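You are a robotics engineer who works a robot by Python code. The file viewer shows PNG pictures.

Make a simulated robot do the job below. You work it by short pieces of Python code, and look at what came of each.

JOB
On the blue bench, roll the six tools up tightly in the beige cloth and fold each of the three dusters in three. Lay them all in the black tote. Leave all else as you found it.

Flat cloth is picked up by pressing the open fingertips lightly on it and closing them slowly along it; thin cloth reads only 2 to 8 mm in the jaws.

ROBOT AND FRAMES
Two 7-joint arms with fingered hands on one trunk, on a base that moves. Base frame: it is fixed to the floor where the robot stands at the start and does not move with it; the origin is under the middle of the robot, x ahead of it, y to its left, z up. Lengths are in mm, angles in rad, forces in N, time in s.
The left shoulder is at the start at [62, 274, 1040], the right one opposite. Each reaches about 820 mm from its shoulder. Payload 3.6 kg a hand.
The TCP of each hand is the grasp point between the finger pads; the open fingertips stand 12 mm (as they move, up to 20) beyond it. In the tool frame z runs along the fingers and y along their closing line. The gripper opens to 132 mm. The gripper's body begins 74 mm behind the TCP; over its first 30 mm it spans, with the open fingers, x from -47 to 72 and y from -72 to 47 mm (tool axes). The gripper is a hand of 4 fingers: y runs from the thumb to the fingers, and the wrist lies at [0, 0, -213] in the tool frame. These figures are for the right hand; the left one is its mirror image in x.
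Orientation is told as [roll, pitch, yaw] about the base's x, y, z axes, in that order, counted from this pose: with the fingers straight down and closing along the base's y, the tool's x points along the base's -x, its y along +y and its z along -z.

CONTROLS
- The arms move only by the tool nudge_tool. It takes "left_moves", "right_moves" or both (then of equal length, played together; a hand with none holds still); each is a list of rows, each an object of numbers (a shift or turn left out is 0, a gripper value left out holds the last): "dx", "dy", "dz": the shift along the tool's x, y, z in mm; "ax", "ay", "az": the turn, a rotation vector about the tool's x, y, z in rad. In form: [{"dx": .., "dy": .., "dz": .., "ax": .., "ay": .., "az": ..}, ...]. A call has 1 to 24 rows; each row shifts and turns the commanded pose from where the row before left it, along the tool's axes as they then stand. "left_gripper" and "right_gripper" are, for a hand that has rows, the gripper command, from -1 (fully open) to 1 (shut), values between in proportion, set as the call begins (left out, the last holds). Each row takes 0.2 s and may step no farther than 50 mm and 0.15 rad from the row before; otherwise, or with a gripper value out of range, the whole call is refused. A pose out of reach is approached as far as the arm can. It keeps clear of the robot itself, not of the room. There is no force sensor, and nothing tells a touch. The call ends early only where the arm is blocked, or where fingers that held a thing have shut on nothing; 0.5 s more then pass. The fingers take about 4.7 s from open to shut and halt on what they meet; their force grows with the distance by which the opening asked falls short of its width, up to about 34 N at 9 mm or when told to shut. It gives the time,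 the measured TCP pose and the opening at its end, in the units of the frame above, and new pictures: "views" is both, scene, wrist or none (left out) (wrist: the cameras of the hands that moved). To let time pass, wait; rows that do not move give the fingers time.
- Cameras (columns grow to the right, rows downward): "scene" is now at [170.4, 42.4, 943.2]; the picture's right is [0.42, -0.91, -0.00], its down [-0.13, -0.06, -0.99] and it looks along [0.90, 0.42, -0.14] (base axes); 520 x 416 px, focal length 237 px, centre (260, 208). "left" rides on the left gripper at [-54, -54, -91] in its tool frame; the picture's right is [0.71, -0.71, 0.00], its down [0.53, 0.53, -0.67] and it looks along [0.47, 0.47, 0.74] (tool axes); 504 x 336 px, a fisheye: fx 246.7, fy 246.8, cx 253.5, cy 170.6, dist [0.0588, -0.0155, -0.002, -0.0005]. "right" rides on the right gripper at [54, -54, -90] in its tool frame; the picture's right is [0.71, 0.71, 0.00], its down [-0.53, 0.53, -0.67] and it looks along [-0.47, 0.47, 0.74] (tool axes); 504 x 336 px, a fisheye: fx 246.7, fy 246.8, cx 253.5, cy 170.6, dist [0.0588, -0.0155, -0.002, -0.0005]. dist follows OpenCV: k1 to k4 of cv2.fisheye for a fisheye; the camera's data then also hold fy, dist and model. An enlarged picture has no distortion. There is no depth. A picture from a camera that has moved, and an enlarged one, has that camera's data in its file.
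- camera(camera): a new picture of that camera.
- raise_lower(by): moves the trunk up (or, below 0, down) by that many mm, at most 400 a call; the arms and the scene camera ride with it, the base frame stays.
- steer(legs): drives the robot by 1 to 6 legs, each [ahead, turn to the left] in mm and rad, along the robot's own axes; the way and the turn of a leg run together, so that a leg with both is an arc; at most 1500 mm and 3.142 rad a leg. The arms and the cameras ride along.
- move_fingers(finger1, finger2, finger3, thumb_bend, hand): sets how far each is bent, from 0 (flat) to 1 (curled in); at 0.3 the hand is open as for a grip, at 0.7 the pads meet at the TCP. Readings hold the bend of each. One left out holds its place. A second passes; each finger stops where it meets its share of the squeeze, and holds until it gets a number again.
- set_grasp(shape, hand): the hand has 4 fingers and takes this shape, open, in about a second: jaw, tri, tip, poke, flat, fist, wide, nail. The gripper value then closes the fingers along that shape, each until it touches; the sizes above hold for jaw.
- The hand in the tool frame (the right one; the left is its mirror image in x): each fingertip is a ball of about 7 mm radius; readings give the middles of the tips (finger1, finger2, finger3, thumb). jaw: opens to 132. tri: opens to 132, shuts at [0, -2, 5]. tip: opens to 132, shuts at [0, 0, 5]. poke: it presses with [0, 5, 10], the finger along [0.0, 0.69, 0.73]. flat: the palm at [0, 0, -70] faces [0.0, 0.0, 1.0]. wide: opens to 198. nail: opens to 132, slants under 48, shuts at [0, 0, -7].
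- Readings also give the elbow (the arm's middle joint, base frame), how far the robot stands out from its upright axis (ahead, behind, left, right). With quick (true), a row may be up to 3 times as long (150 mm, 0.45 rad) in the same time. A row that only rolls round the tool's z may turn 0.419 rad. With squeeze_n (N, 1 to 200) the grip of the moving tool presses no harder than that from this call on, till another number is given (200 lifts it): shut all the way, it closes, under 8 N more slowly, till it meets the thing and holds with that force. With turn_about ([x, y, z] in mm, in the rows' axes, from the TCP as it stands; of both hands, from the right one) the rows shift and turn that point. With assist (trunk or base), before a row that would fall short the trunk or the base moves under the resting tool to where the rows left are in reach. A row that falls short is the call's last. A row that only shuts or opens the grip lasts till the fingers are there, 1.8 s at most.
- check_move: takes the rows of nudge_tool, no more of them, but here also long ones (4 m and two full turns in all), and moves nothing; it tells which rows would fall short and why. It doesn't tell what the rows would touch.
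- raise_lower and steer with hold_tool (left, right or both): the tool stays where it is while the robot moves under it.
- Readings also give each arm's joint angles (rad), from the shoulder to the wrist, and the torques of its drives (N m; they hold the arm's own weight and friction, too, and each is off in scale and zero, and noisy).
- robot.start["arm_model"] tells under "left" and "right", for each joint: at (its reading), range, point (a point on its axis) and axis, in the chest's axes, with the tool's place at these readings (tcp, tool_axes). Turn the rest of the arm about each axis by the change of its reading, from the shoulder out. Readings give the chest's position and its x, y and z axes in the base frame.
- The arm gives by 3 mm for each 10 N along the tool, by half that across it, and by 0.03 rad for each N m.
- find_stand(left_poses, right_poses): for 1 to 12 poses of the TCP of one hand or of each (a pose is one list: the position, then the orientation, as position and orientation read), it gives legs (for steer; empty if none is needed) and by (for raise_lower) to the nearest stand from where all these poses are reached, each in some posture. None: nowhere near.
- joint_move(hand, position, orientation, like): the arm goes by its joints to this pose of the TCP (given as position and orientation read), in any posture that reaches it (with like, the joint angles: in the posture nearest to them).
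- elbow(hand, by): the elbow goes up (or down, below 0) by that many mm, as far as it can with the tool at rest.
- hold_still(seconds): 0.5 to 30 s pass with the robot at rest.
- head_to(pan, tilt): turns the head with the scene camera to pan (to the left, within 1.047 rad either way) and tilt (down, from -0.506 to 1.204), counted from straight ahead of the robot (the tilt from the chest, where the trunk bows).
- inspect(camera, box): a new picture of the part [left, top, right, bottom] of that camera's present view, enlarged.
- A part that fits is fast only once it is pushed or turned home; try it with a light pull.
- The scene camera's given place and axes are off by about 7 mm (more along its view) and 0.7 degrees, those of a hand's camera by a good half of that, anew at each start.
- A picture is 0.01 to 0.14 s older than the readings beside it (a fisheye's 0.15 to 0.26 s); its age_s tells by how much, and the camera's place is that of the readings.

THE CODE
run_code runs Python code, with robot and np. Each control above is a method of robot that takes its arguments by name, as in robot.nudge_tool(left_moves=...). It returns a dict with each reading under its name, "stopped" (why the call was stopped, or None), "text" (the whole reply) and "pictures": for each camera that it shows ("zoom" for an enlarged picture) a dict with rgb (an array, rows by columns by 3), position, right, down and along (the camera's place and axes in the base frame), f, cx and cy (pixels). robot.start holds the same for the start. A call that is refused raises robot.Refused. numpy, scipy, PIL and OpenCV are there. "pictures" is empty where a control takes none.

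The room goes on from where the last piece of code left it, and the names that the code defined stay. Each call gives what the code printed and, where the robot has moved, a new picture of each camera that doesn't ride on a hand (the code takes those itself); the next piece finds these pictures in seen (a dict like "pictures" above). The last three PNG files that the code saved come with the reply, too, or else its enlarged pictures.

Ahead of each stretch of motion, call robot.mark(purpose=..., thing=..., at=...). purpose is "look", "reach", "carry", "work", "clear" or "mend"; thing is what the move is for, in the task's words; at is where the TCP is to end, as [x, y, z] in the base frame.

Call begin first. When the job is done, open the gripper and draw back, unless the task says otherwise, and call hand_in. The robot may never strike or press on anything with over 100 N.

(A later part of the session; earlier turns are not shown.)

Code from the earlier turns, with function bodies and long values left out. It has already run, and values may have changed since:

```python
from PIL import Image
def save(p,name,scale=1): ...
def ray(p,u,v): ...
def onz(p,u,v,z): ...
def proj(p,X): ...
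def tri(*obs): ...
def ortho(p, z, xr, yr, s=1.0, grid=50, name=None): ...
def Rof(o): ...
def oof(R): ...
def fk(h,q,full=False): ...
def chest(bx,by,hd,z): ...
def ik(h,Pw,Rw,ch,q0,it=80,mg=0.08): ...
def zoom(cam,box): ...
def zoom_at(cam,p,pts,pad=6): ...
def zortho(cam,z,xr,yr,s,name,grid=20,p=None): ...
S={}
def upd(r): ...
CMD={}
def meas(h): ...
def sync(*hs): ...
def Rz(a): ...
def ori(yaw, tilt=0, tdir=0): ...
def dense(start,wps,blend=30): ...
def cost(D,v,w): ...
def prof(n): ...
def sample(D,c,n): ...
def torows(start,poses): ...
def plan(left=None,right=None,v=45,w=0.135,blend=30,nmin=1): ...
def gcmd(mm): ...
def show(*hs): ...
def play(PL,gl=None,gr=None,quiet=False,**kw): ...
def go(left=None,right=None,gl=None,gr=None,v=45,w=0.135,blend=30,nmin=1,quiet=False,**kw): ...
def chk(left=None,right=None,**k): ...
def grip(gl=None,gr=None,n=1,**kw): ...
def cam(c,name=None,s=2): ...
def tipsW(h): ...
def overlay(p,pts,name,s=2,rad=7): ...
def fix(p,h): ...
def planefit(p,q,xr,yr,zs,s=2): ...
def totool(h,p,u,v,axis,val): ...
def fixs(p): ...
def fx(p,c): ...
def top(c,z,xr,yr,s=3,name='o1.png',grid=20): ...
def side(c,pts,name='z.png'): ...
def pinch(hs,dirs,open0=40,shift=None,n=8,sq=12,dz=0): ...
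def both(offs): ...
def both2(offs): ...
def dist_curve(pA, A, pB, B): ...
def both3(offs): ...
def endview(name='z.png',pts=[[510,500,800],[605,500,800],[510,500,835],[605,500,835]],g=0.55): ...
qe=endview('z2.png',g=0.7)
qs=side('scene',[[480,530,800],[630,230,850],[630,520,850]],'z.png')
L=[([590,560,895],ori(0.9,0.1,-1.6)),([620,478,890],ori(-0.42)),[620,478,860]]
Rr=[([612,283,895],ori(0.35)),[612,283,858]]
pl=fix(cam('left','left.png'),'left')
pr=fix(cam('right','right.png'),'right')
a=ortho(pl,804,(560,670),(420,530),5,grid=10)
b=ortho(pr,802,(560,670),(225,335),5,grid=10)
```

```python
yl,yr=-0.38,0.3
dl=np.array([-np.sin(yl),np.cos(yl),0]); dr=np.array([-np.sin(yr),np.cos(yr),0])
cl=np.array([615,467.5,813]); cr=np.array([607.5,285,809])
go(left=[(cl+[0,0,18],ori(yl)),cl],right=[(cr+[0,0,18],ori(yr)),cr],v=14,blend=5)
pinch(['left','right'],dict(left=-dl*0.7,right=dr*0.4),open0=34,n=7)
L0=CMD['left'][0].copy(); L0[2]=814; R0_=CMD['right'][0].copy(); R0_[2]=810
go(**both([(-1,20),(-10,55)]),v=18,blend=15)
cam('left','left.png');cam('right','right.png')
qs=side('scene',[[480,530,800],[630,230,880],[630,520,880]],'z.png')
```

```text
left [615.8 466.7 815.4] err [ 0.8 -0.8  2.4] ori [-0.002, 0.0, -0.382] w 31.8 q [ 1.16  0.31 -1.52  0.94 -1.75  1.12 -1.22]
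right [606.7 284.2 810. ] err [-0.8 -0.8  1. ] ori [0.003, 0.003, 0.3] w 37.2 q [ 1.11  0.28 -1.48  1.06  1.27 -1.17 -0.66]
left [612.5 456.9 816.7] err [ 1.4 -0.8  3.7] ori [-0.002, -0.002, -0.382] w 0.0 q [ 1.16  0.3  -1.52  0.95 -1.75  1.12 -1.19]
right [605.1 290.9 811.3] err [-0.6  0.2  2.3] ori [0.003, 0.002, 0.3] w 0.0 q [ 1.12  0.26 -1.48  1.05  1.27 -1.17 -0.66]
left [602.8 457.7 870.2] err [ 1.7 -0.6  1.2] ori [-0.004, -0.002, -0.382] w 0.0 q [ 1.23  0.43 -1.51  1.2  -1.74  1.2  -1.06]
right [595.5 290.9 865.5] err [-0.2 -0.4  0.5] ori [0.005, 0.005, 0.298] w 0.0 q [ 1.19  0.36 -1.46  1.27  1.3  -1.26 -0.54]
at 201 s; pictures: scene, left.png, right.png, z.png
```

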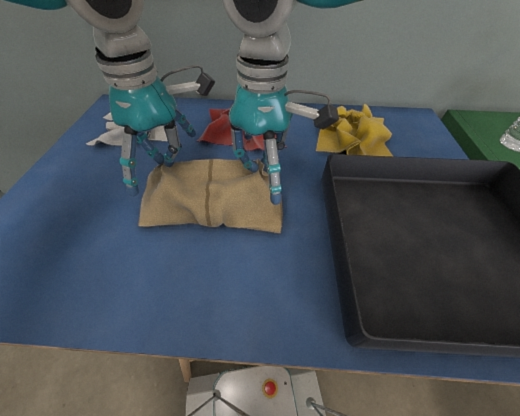

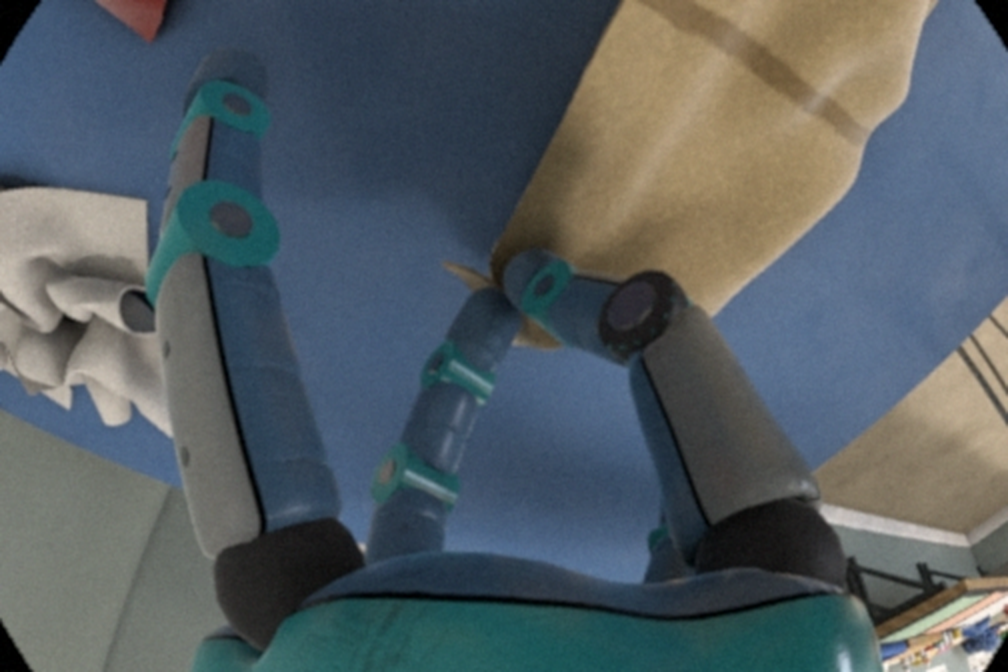

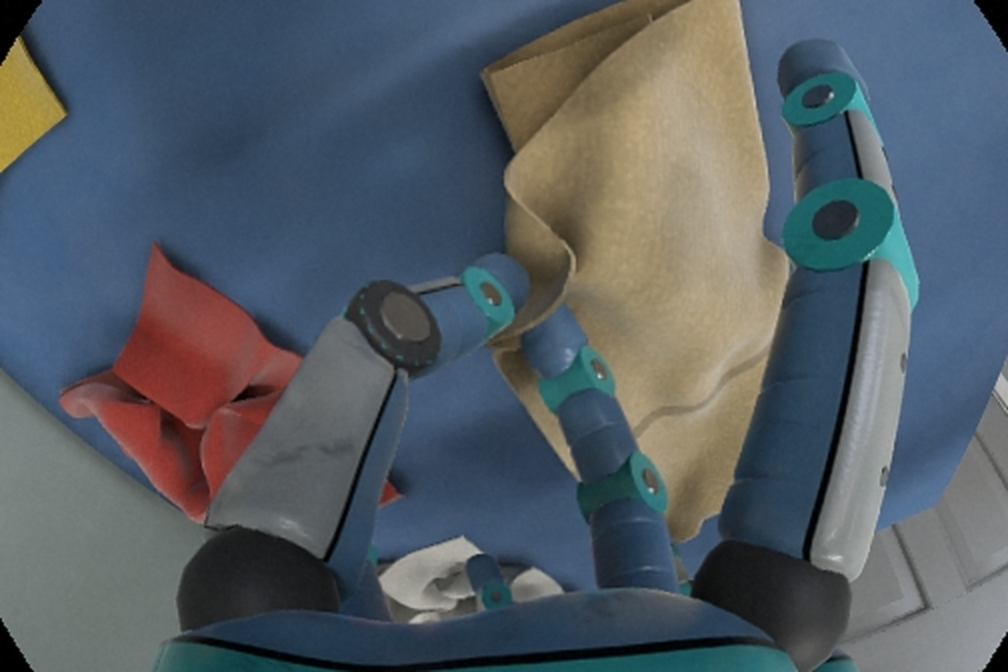

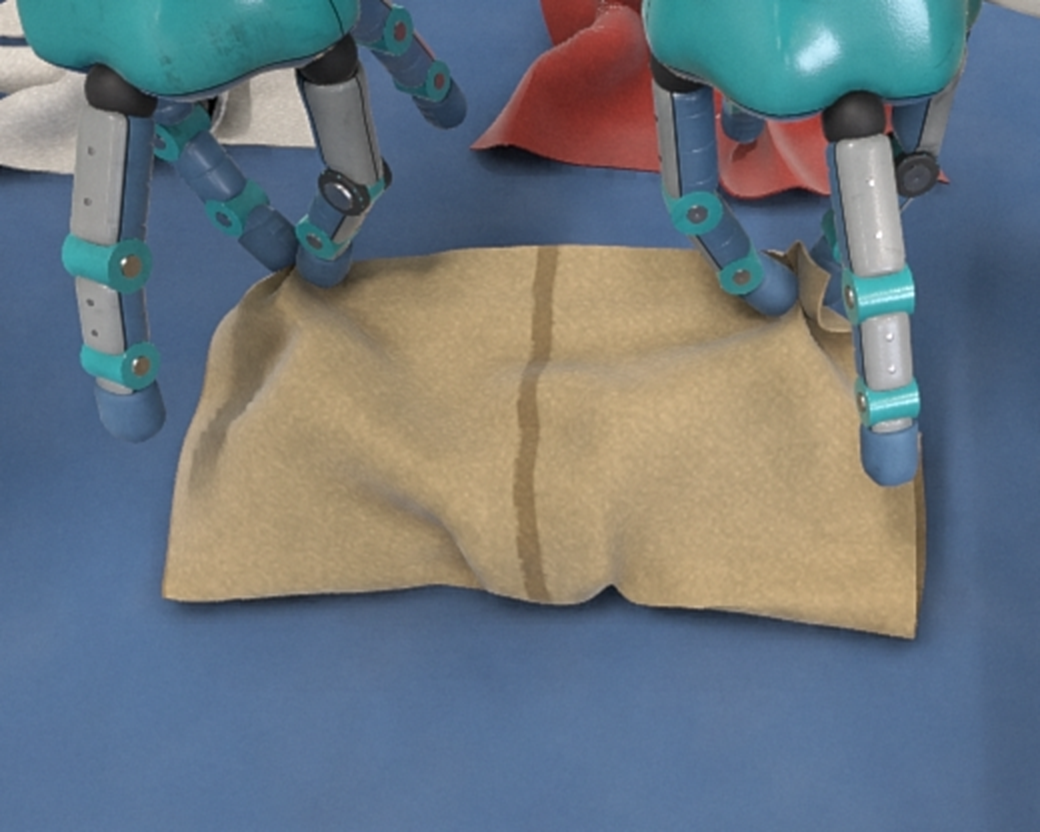

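```python
go(**both3([(-50,100,0,-0.3,0.22),(-105,112,0,-0.2,0.1),(-158,88,0,-0.12,0.0),(-200,45,0,-0.08,-0.08),(-217,14,0,-0.08,-0.08)]),v=25,blend=25)
cam('left','left.png');cam('right','right.png')
```

```text
left [396.5 469.5 829.6] err [ 2.  -1.3  1.6] ori [-0.003, 0.0, -0.077] w 0.0 q [ 1.01  0.68 -1.66  2.   -2.19  1.23 -0.15]
right [389.4 304.  825.1] err [0.2 0.2 1.1] ori [0.005, 0.0, -0.082] w 0.0 q [ 1.02  0.28 -1.62  1.79  0.94 -1.36  0.48]
at 204 s; pictures: scene, left.png, right.png
```

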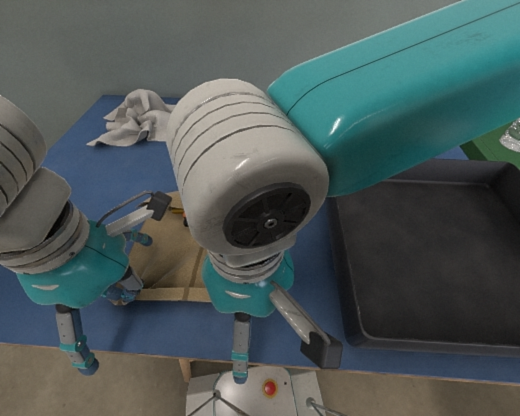

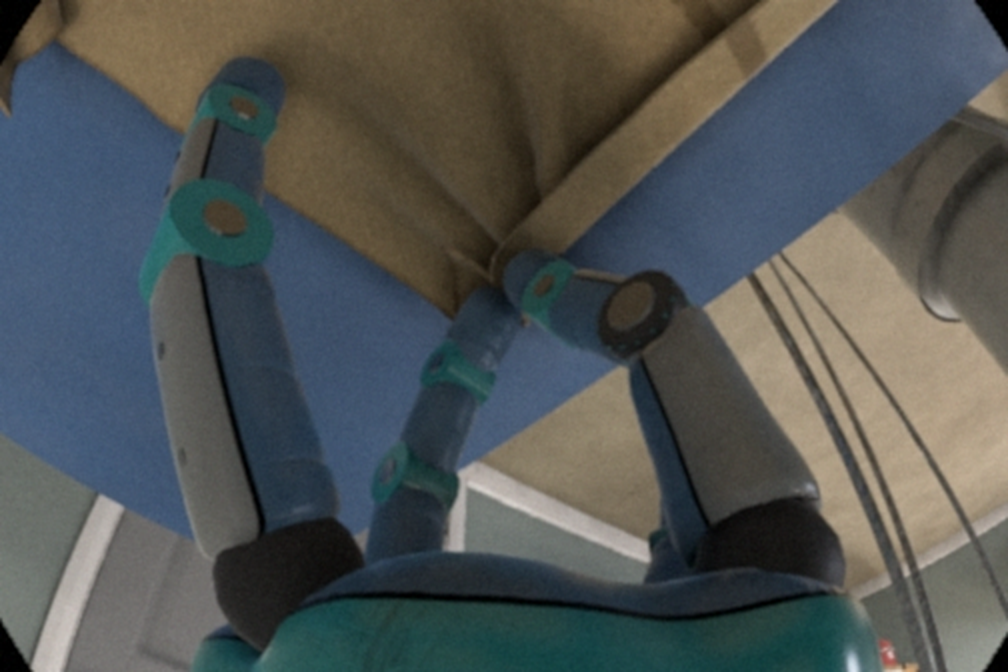

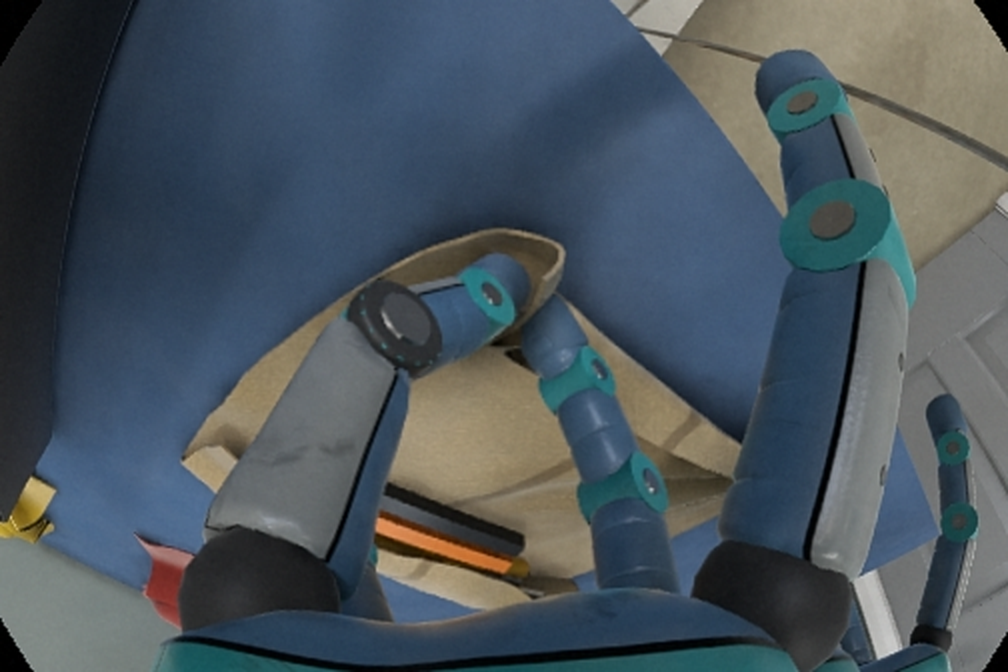

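```python
go(**both([(-225,8)]),v=6)
grip(gl=28,gr=28)
PL_,PR_=CMD['left'][0],CMD['right'][0]
L=[PL_+[-16,4,3],[400,520,880],([540,560,905],ori(0.3))]
Rr=[PR_+[-14,-4,3],[385,270,865],([545,240,905],ori(0.6))]
go(left=L,right=Rr,v=35,blend=12)
cam('left','left.png');cam('right','right.png')
qs=side('scene',[[370,540,800],[630,230,850],[630,520,850],[370,240,800]],'z.png')
```

```text
left [388.2 470.1 823. ] err [ 1.6 -1.1  1. ] ori [-0.001, 0.0, -0.077] w 0.0 q [ 1.01  0.68 -1.68  2.   -2.22  1.21 -0.12]
right [381.4 304.5 818.6] err [0.2 0.3 0.6] ori [0.005, 0.0, -0.082] w 0.0 q [ 1.    0.27 -1.64  1.79  0.92 -1.36  0.49]
left [387.9 470.3 823.1] err [ 1.3 -0.9  1.1] ori [-0.001, 0.0, -0.077] w 29.2 q [ 1.01  0.68 -1.68  2.   -2.22  1.21 -0.12]
right [380.9 304.5 818.8] err [-0.3  0.3  0.8] ori [0.005, 0.002, -0.08] w 29.6 q [ 1.    0.27 -1.64  1.79  0.92 -1.36  0.49]
left [541.  559.4 906.5] err [ 1.  -0.6  1.5] ori [-0.003, 0.007, 0.3] w 28.4 q [ 1.19  0.84 -1.48  1.66 -1.77  1.22 -0.33]
right [545.7 239.  905.6] err [ 0.7 -1.   0.6] ori [0.005, 0.0, 0.595] w 29.2 q [ 1.26  0.61 -1.55  1.72  1.32 -1.24 -0.6 ]
at 208 s; pictures: scene, left.png, right.png, z.png
```

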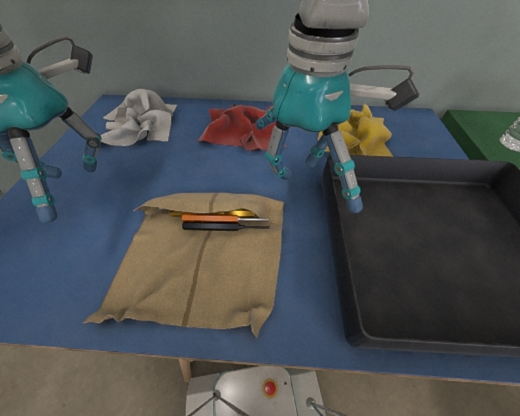

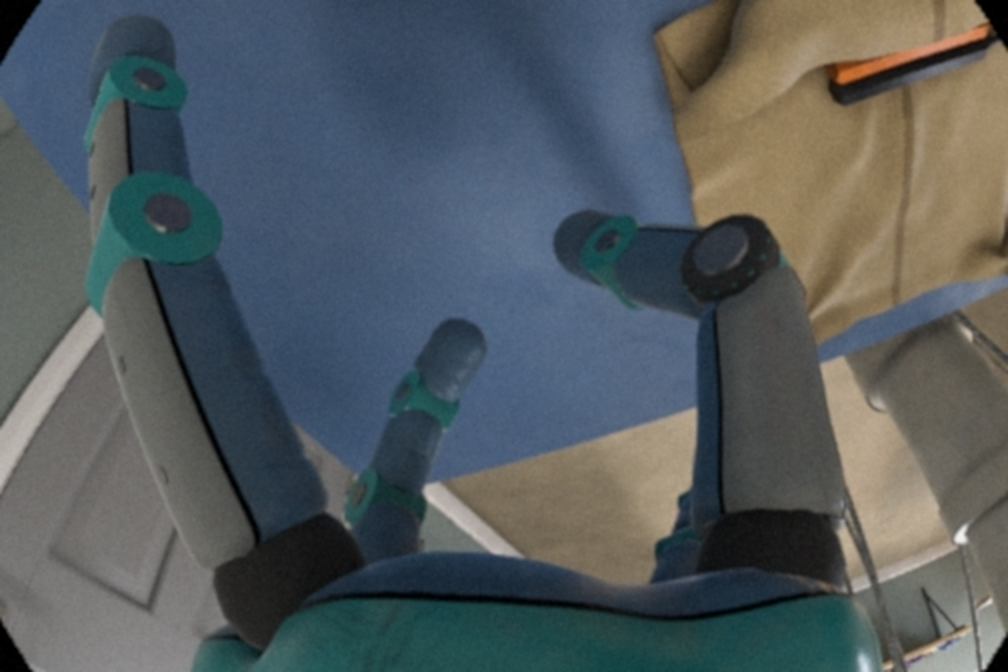

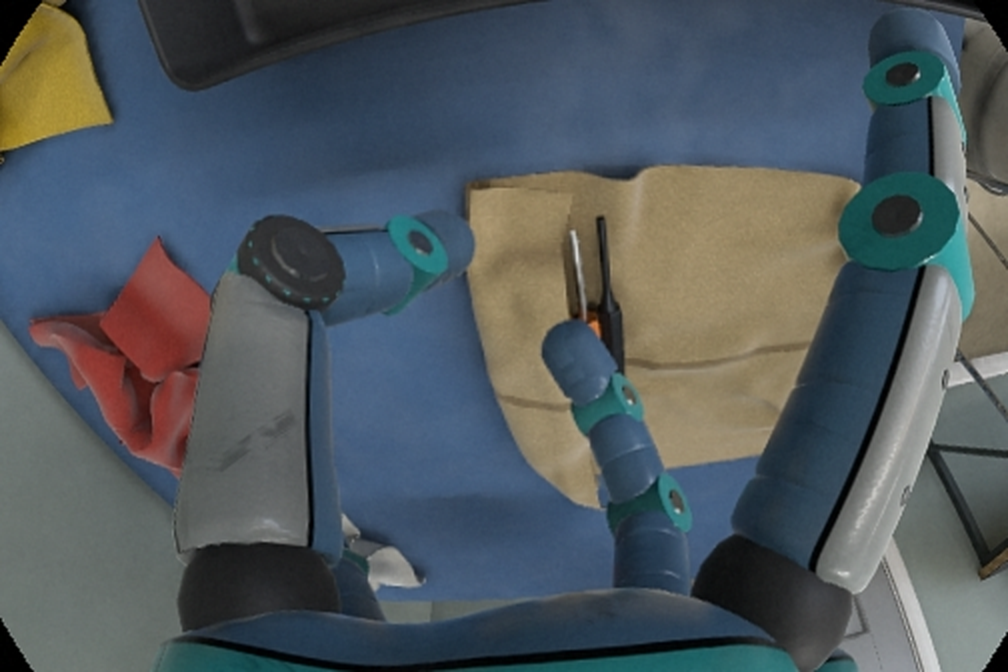

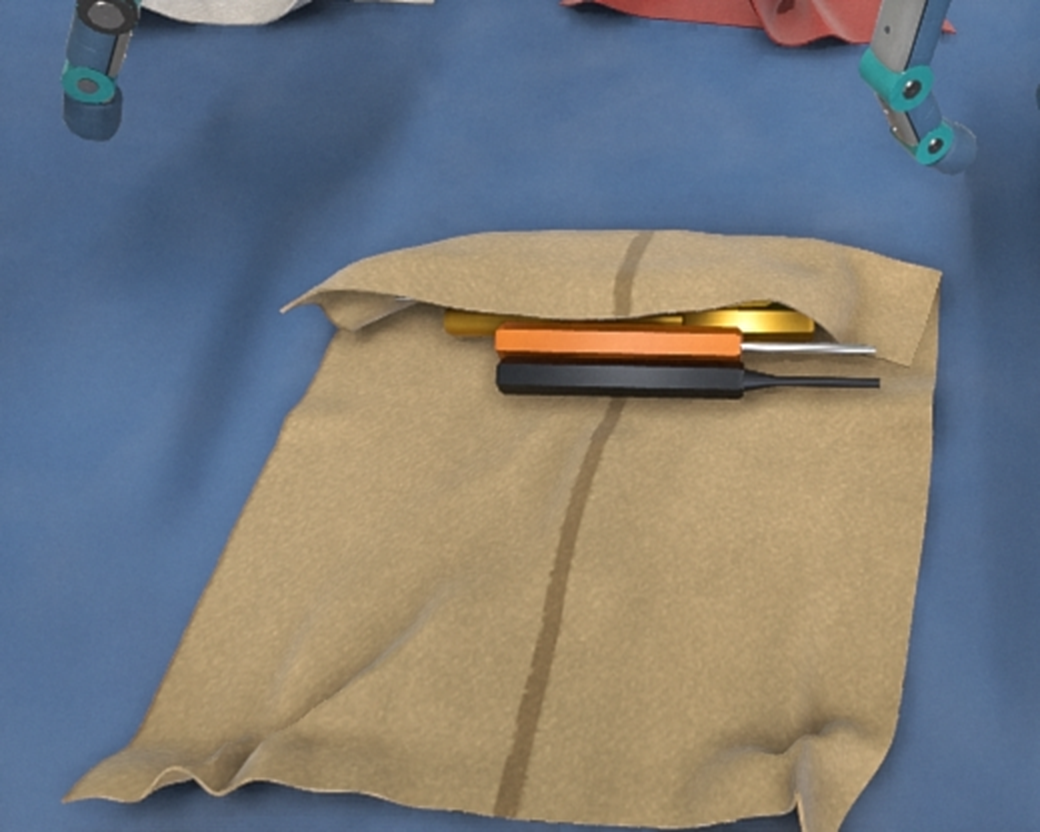

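```python
top('scene',806,(340,620),(220,550),3.2,'o1.png',grid=10)
pr=fix(cam('right'),'right'); pl=fix(cam('left'),'left')
qr=side('right',[[490,235,795],[600,235,795],[490,340,840],[600,340,840]],'z2.png')
qs=side('scene',[[500,530,800],[600,400,850],[600,520,850]],'z.png')
```

```text
at 208 s; pictures: o1.png, z2.png, z.png
```

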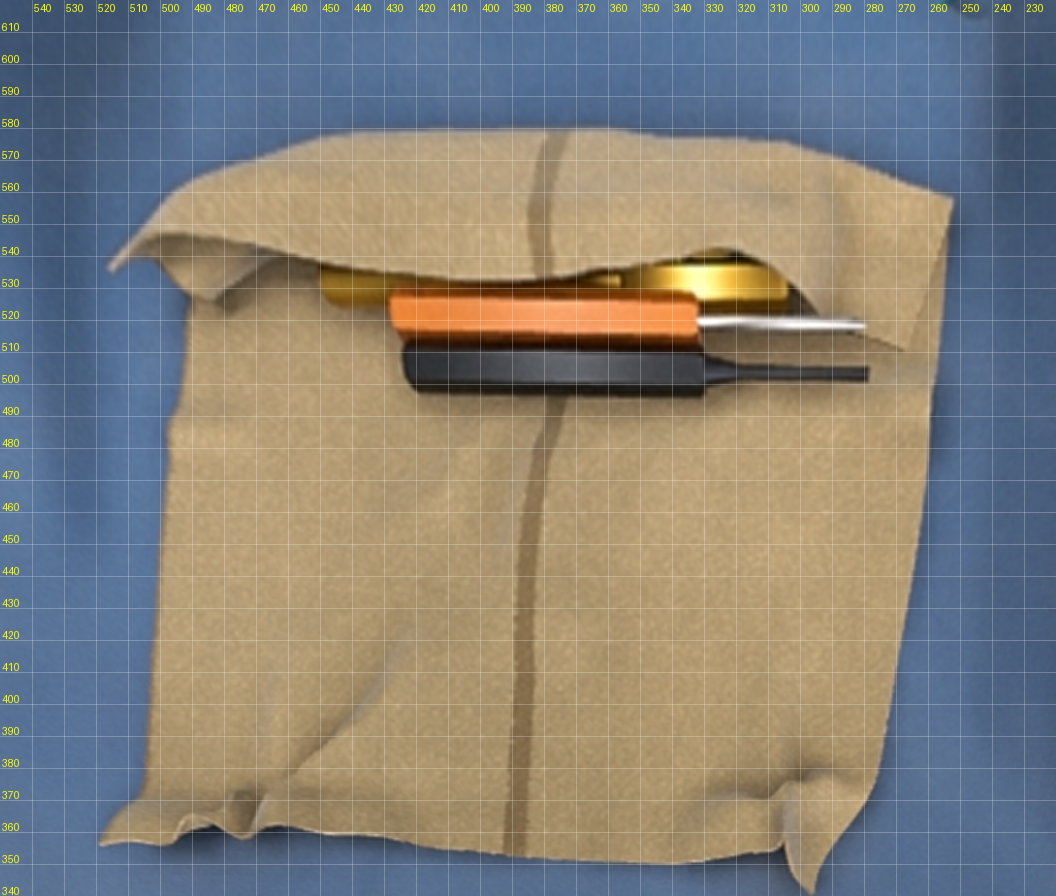

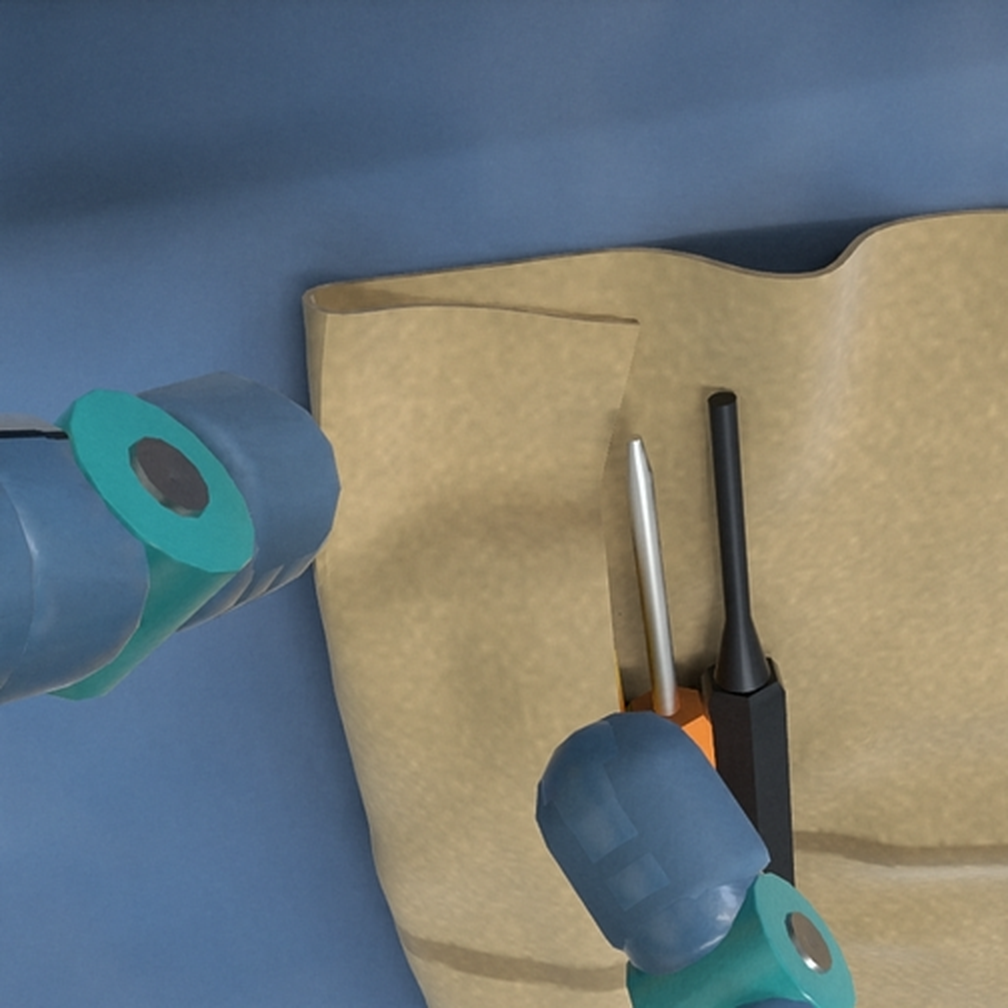

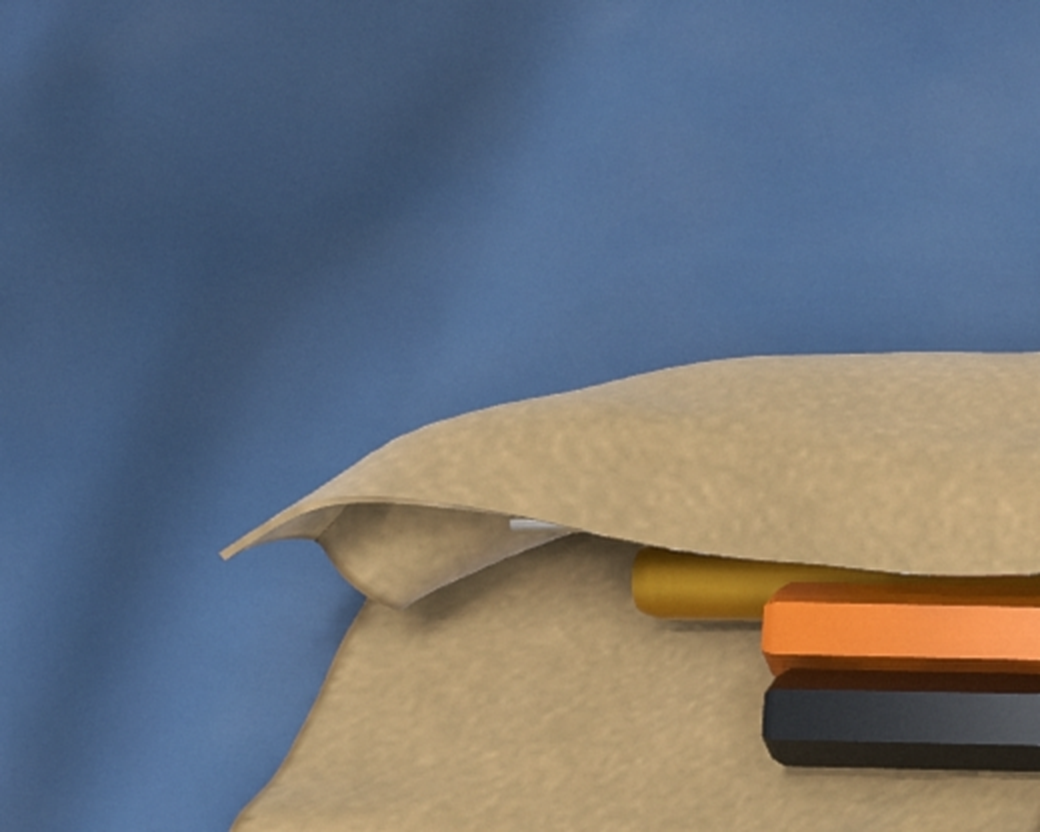

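```python
robot.mark(purpose="mend", thing="beige cloth", at=[535,270,812])
go(left=[([535,505,885],ori(-0.05)),[535,503,866]],right=[([535,268,885],ori(0.0)),[535,268,862]],gl=30,gr=26,v=30)
pl=fix(cam('left','left.png'),'left');pr=fix(cam('right','right.png'),'right')
qs=side('scene',[[500,530,800],[600,400,850],[600,520,850]],'z.png')
a=ortho(pl,820,(490,600),(430,540),5,grid=10); b=ortho(pr,801,(490,600),(225,335),5,grid=10)
Image.fromarray(np.hstack([a,b])).save('o1.png')
```

```text
left [536.2 502.6 867.4] err [ 1.2 -0.4  1.4] ori [-0.003, 0.004, -0.045] w 29.4 q [ 1.17  0.66 -1.54  1.59 -1.84  1.18 -0.56]
right [534.4 267.8 862.7] err [-0.6 -0.2  0.7] ori [0.0, 0.0, -0.004] w 26.0 q [ 1.17  0.47 -1.53  1.6   1.21 -1.25  0.  ]
at 210 s; pictures: scene, right.png, z.png, o1.png
```

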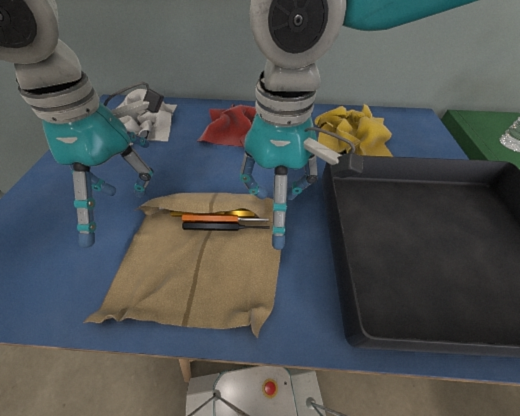

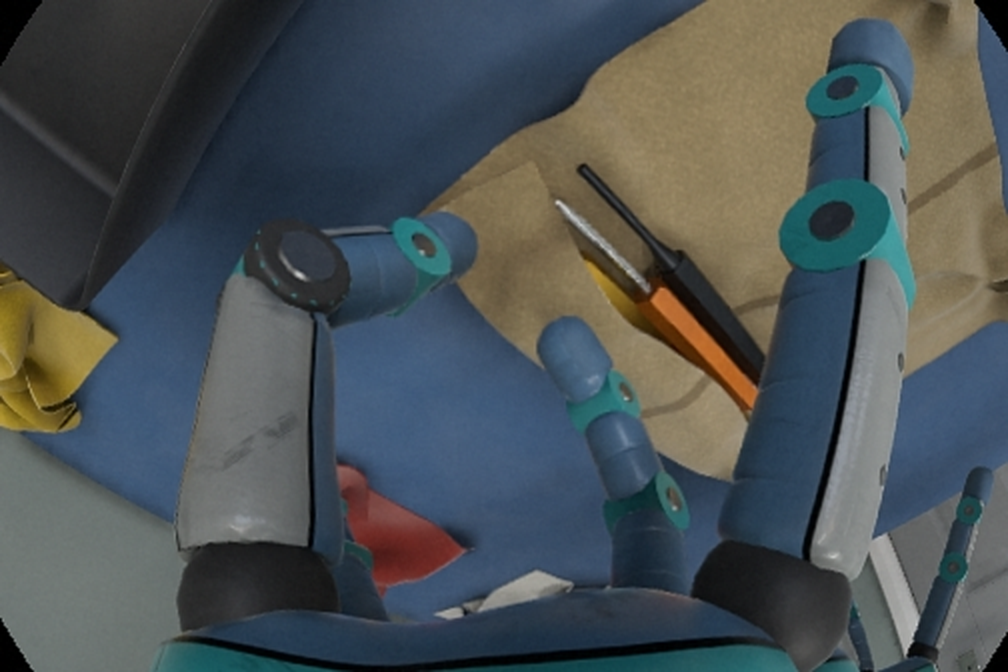

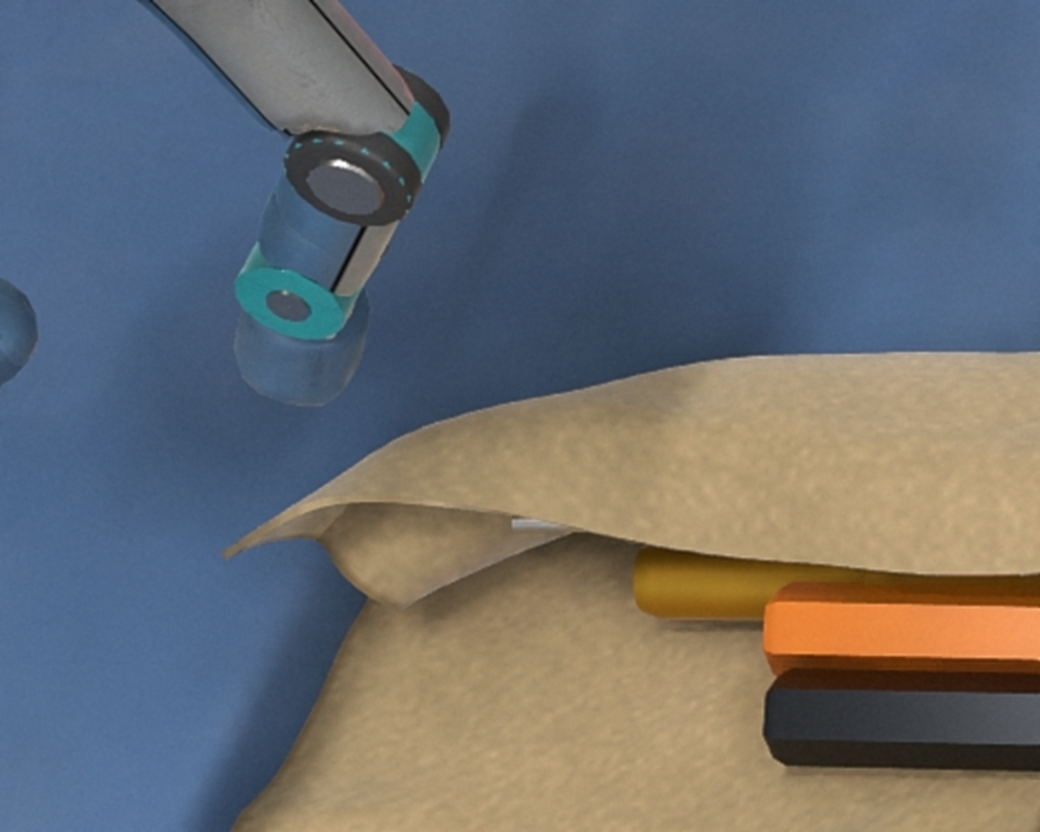

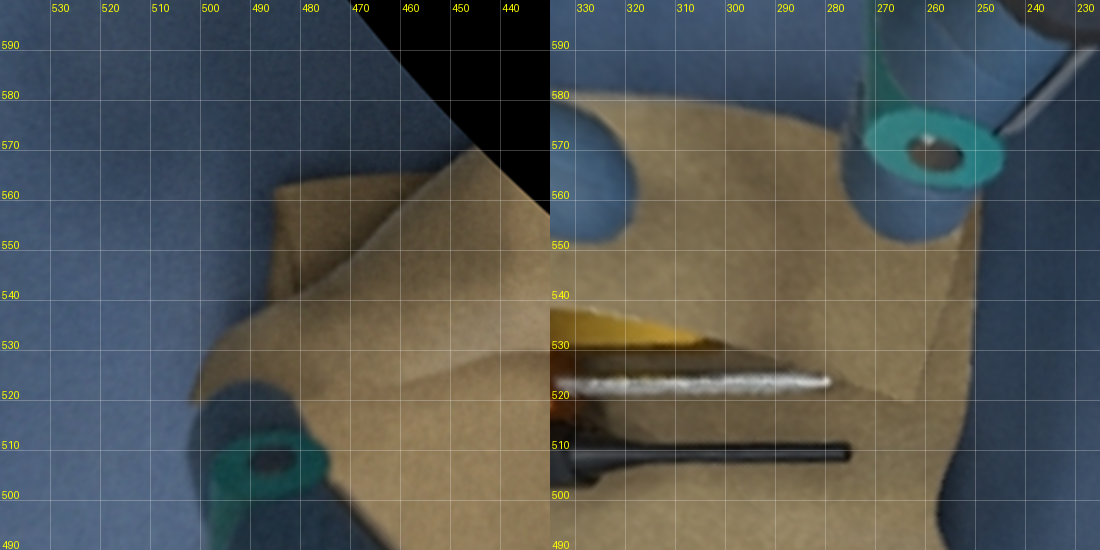

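```python
import inspect as _I
show()
```

```text
left [536.2 502.6 867.4] err [ 1.2 -0.4  1.4] ori [-0.003, 0.004, -0.045] w 29.4 q [ 1.17  0.66 -1.54  1.59 -1.84  1.18 -0.56]
right [534.4 267.8 862.7] err [-0.6 -0.2  0.7] ori [0.0, 0.0, -0.004] w 26.0 q [ 1.17  0.47 -1.53  1.6   1.21 -1.25  0.  ]
at 210 s; pictures: none, as the robot has not moved
```

```python
p=cam('scene','s.png')
pl=cam('left'); pr=cam('right')
I=np.concatenate([pl['rgb'],pr['rgb']],0)
Image.fromarray(I).resize((1008,1344),Image.LANCZOS).save('lr.png')
top('scene',805,(330,650),(200,560),s=3,name='o1.png')
print(S.keys())
```

```text
dict_keys(['stopped', 'time', 'left_position', 'left_orientation', 'left_gripper_width', 'left_shape', 'left_bend', 'left_fingertips', 'left_joint angles', 'left_joint torques', 'left_elbow', 'right_position', 'right_orientation', 'right_gripper_width', 'right_shape', 'right_bend', 'right_fingertips', 'right_joint angles', 'right_joint torques', 'right_elbow', 'trunk travel left (down, up)', 'robot x, y, heading', 'stands out', 'chest position', 'chest axes', 'head pan, tilt', "left joints allow a turn about the tool's z of", "right joints allow a turn about the tool's z of"])
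at 210 s; pictures: s.png, lr.png, o1.png
```

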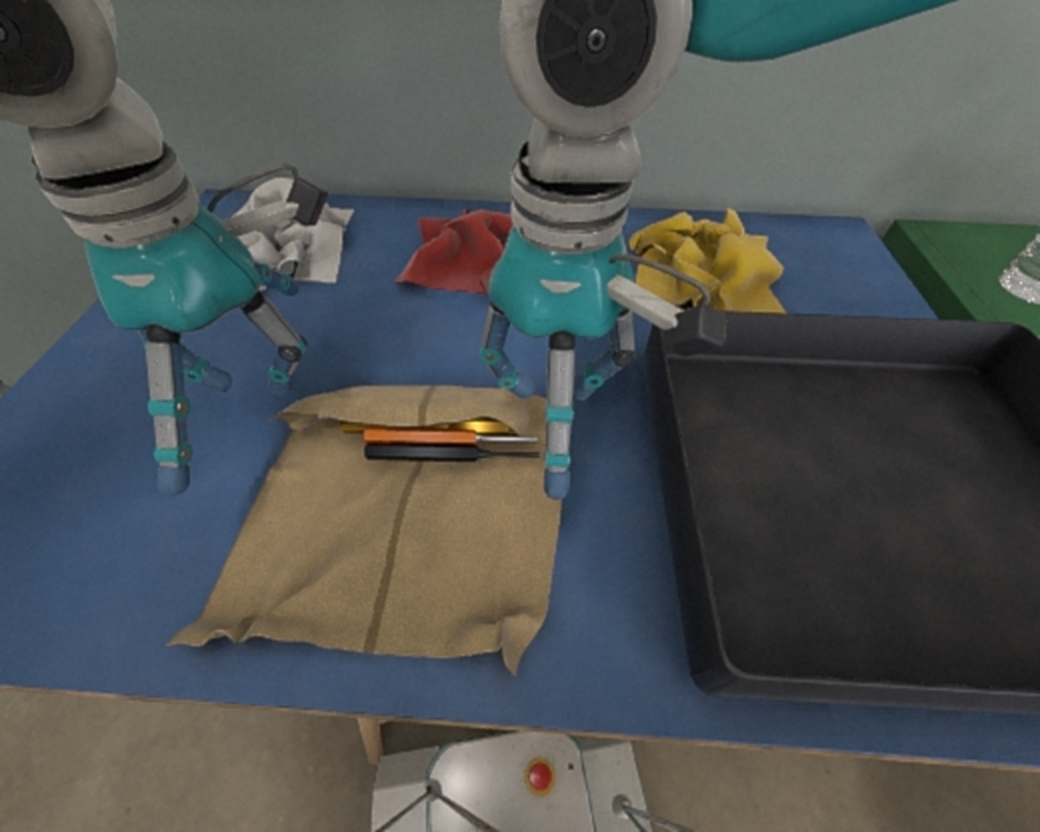

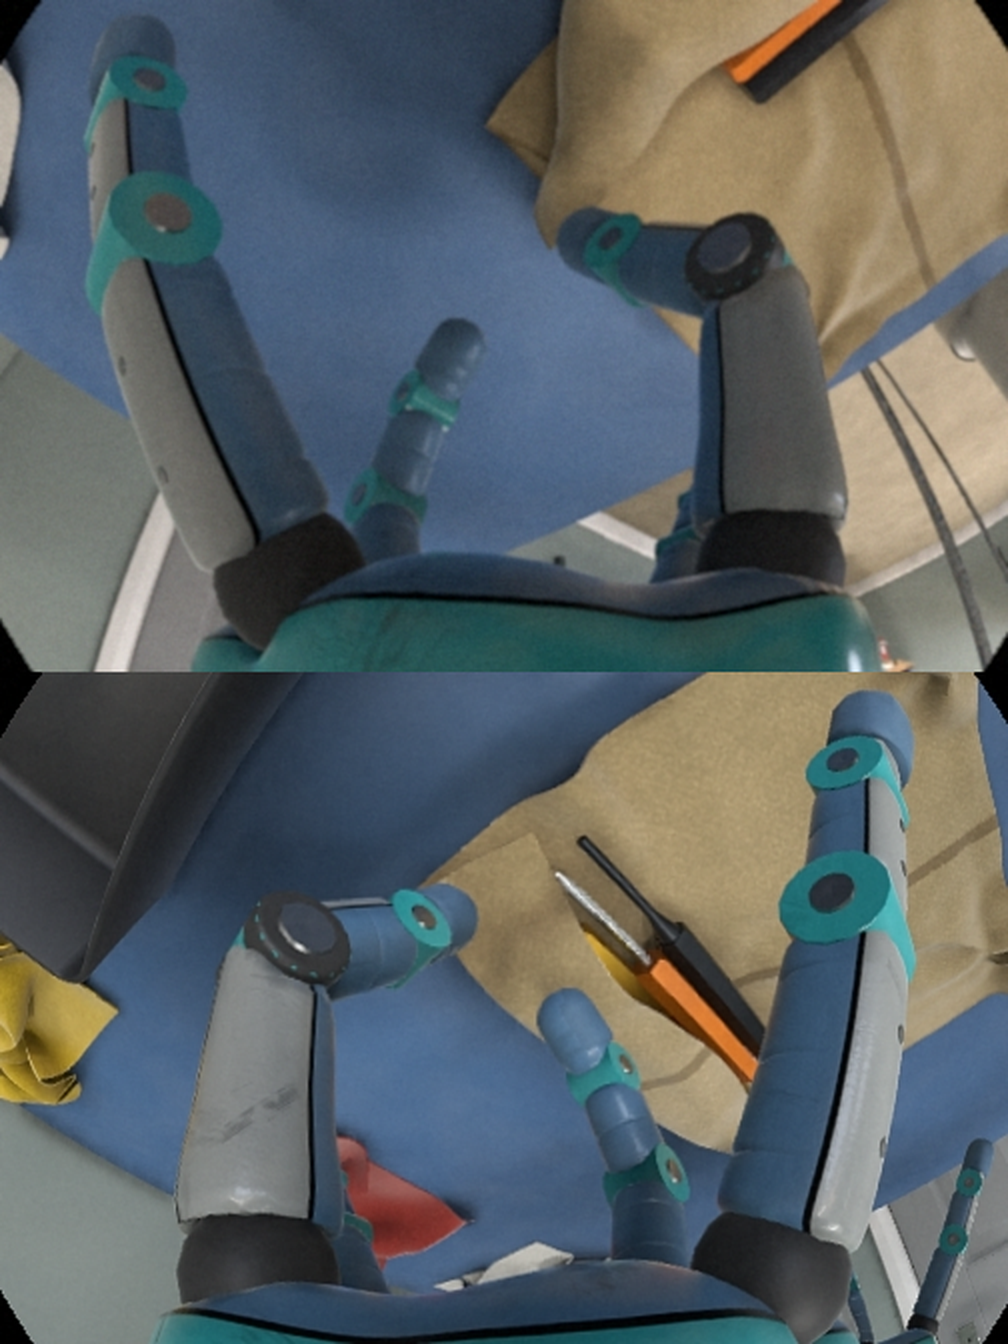

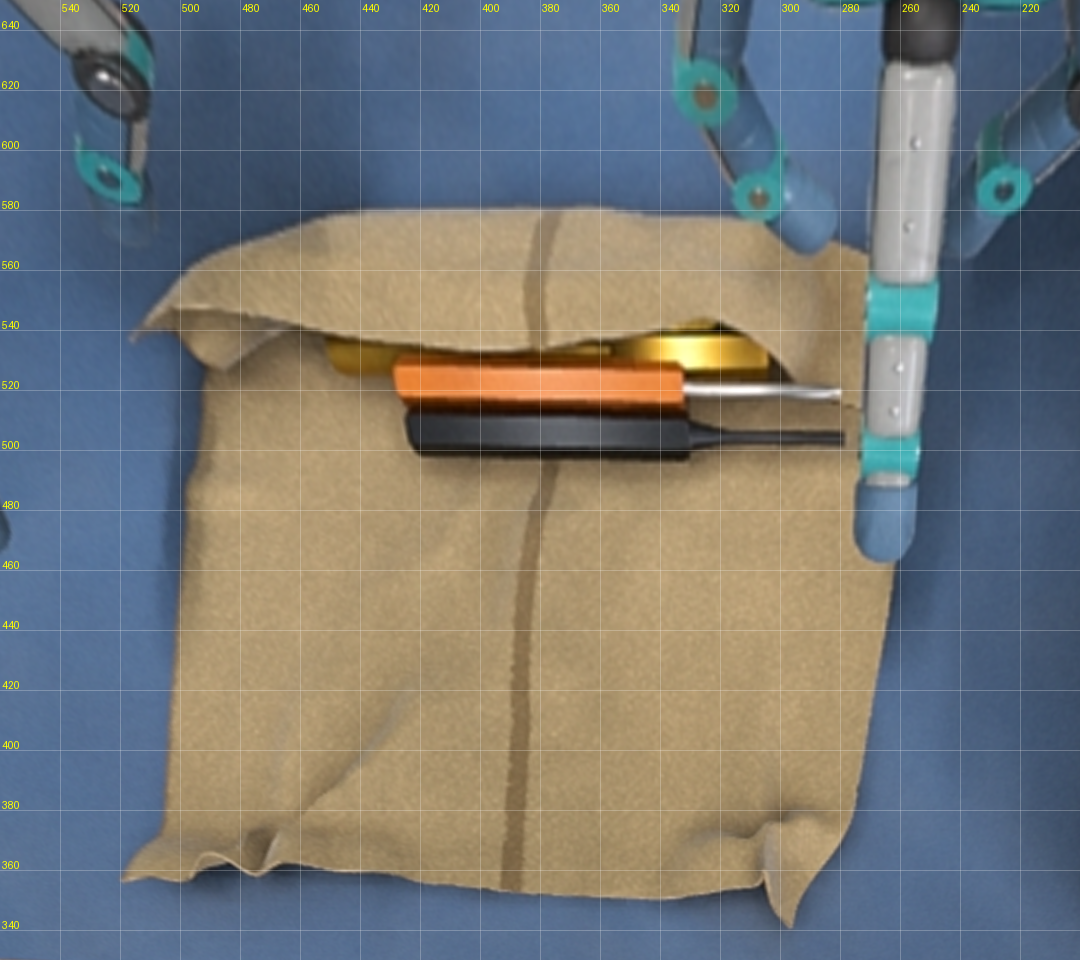

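```python
print(S['left_bend'],S['right_bend'],S['right_fingertips'])
pr=fix(cam('right'),'right'); q=fix(zoom_at('right',pr,[[x,y,800] for x in (490,590) for y in (230,330)]),'right')
a=ortho(q,800,(490,590),(230,330),8,grid=10,name='o1.png')
pl=fix(cam('left'),'left'); q2=fix(zoom_at('left',pl,[[x,y,812] for x in (490,590) for y in (440,540)]),'left')
b=ortho(q2,815,(490,590),(440,540),8,grid=10,name='o2.png')
q3=side('scene',[[x,y,812] for x in (500,590) for y in (430,540)],'z.png')
```

```text
[0.06, 0.61, 0.06, 0.61] [0.11, 0.62, 0.07, 0.62] [[90.3, 0.6, -3.8], [-0.1, 19.5, 4.8], [-93.3, 0.4, -8.0], [0.5, -19.6, 6.0]]
at 210 s; pictures: o1.png, o2.png, z.png
```

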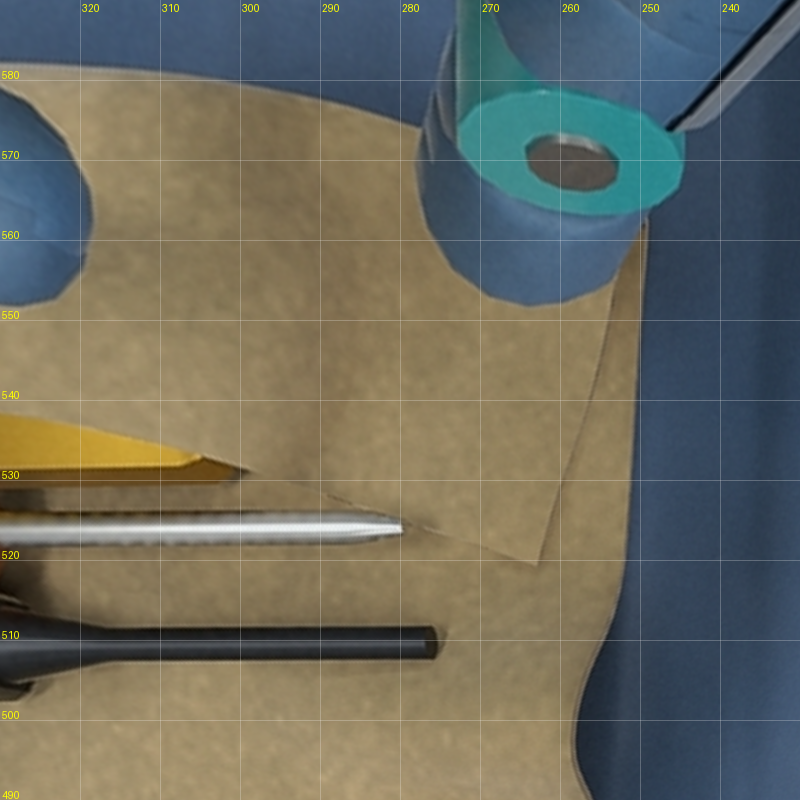

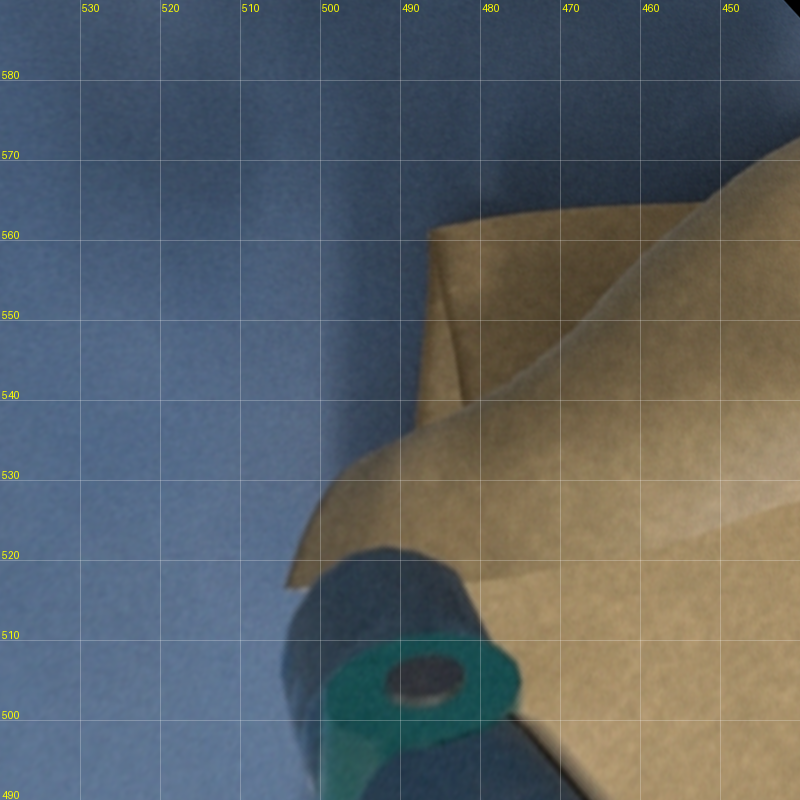

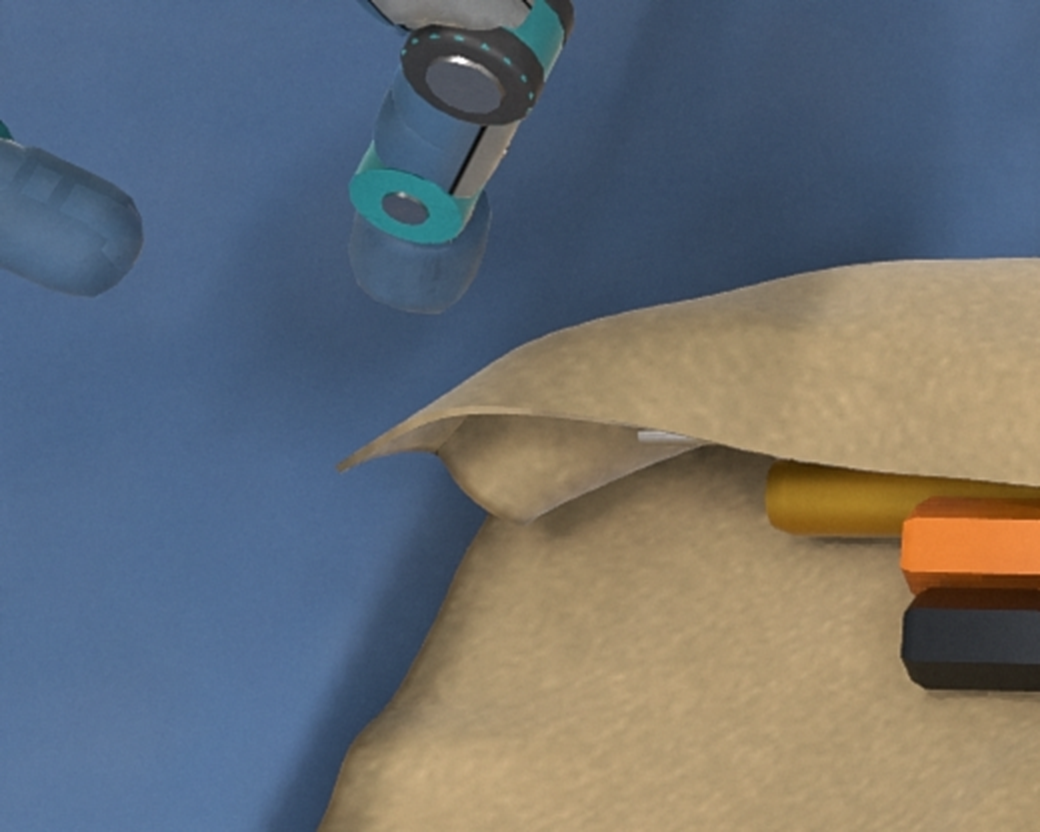

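```python
print(S["left joints allow a turn about the tool's z of"],S["right joints allow a turn about the tool's z of"])
robot.mark(purpose='reach',thing='beige cloth',at=[525,494,828])
Lw=[(np.array([527,496,856.]),ori(1.14)),(np.array([525,494,830.]),ori(1.14))]
Rw=[(np.array([535,270,845.]),ori(0)),(np.array([535,270,816.]),ori(0))]
print(chk(Lw,Rw))
go(left=Lw,right=Rw,gl=32,gr=18,v=20)
show()
pl=cam('left'); pr=cam('right')
I=np.concatenate([pl['rgb'],pr['rgb']],0)
Image.fromarray(I).resize((1008,1344),Image.LANCZOS).save('lr.png')
q3=side('scene',[[x,y,812] for x in (490,590) for y in (430,540)],'z.png')
print(tipsW('left').round(1),tipsW('right').round(1))
```

```text
[2.443, -4.189] [3.665, -2.967]
11 every row is in reach
left fingertips at the last pose, as now bent (base frame): [[566.0, 581.0, 840.0], [507.0, 502.0, 826.0], [486.0, 407.0, 839.0], [546.0, 484.0, 826.0]]
right fingertips at the last pose, as now bent (base frame): [[445.0, 270.0, 821.0], [535.0, 289.0, 812.0], [629.0, 269.0, 824.0], [535.0, 250.0, 811.0]]
None
left [525.9 493.2 830.8] err [ 0.9 -0.8  0.8] ori [-0.002, 0.004, 1.138] w 32.0 q [ 1.04  0.6  -1.47  1.54 -1.97  1.21  0.61]
right [534.4 269.9 816.2] err [-0.6 -0.1  0.2] ori [-0.002, -0.002, -0.002] w 18.4 q [ 1.1   0.4  -1.56  1.46  1.16 -1.19 -0.04]
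left [525.9 493.2 830.8] err [ 0.9 -0.8  0.8] ori [-0.002, 0.004, 1.138] w 32.0 q [ 1.04  0.6  -1.47  1.54 -1.97  1.21  0.61]
right [534.4 269.9 816.2] err [-0.6 -0.1  0.2] ori [-0.002, -0.002, -0.002] w 18.4 q [ 1.1   0.4  -1.56  1.46  1.16 -1.19 -0.04]
[[566.2 580.4 839.6]
 [504.4 503.1 826.1]
 [486.  407.5 839.1]
 [546.5 483.3 825.8]] [[438.4 269.6 826.1]
 [534.3 286.  810.9]
 [625.5 270.7 822.2]
 [535.3 253.9 810.6]]
at 213 s; pictures: scene, lr.png, z.png
```

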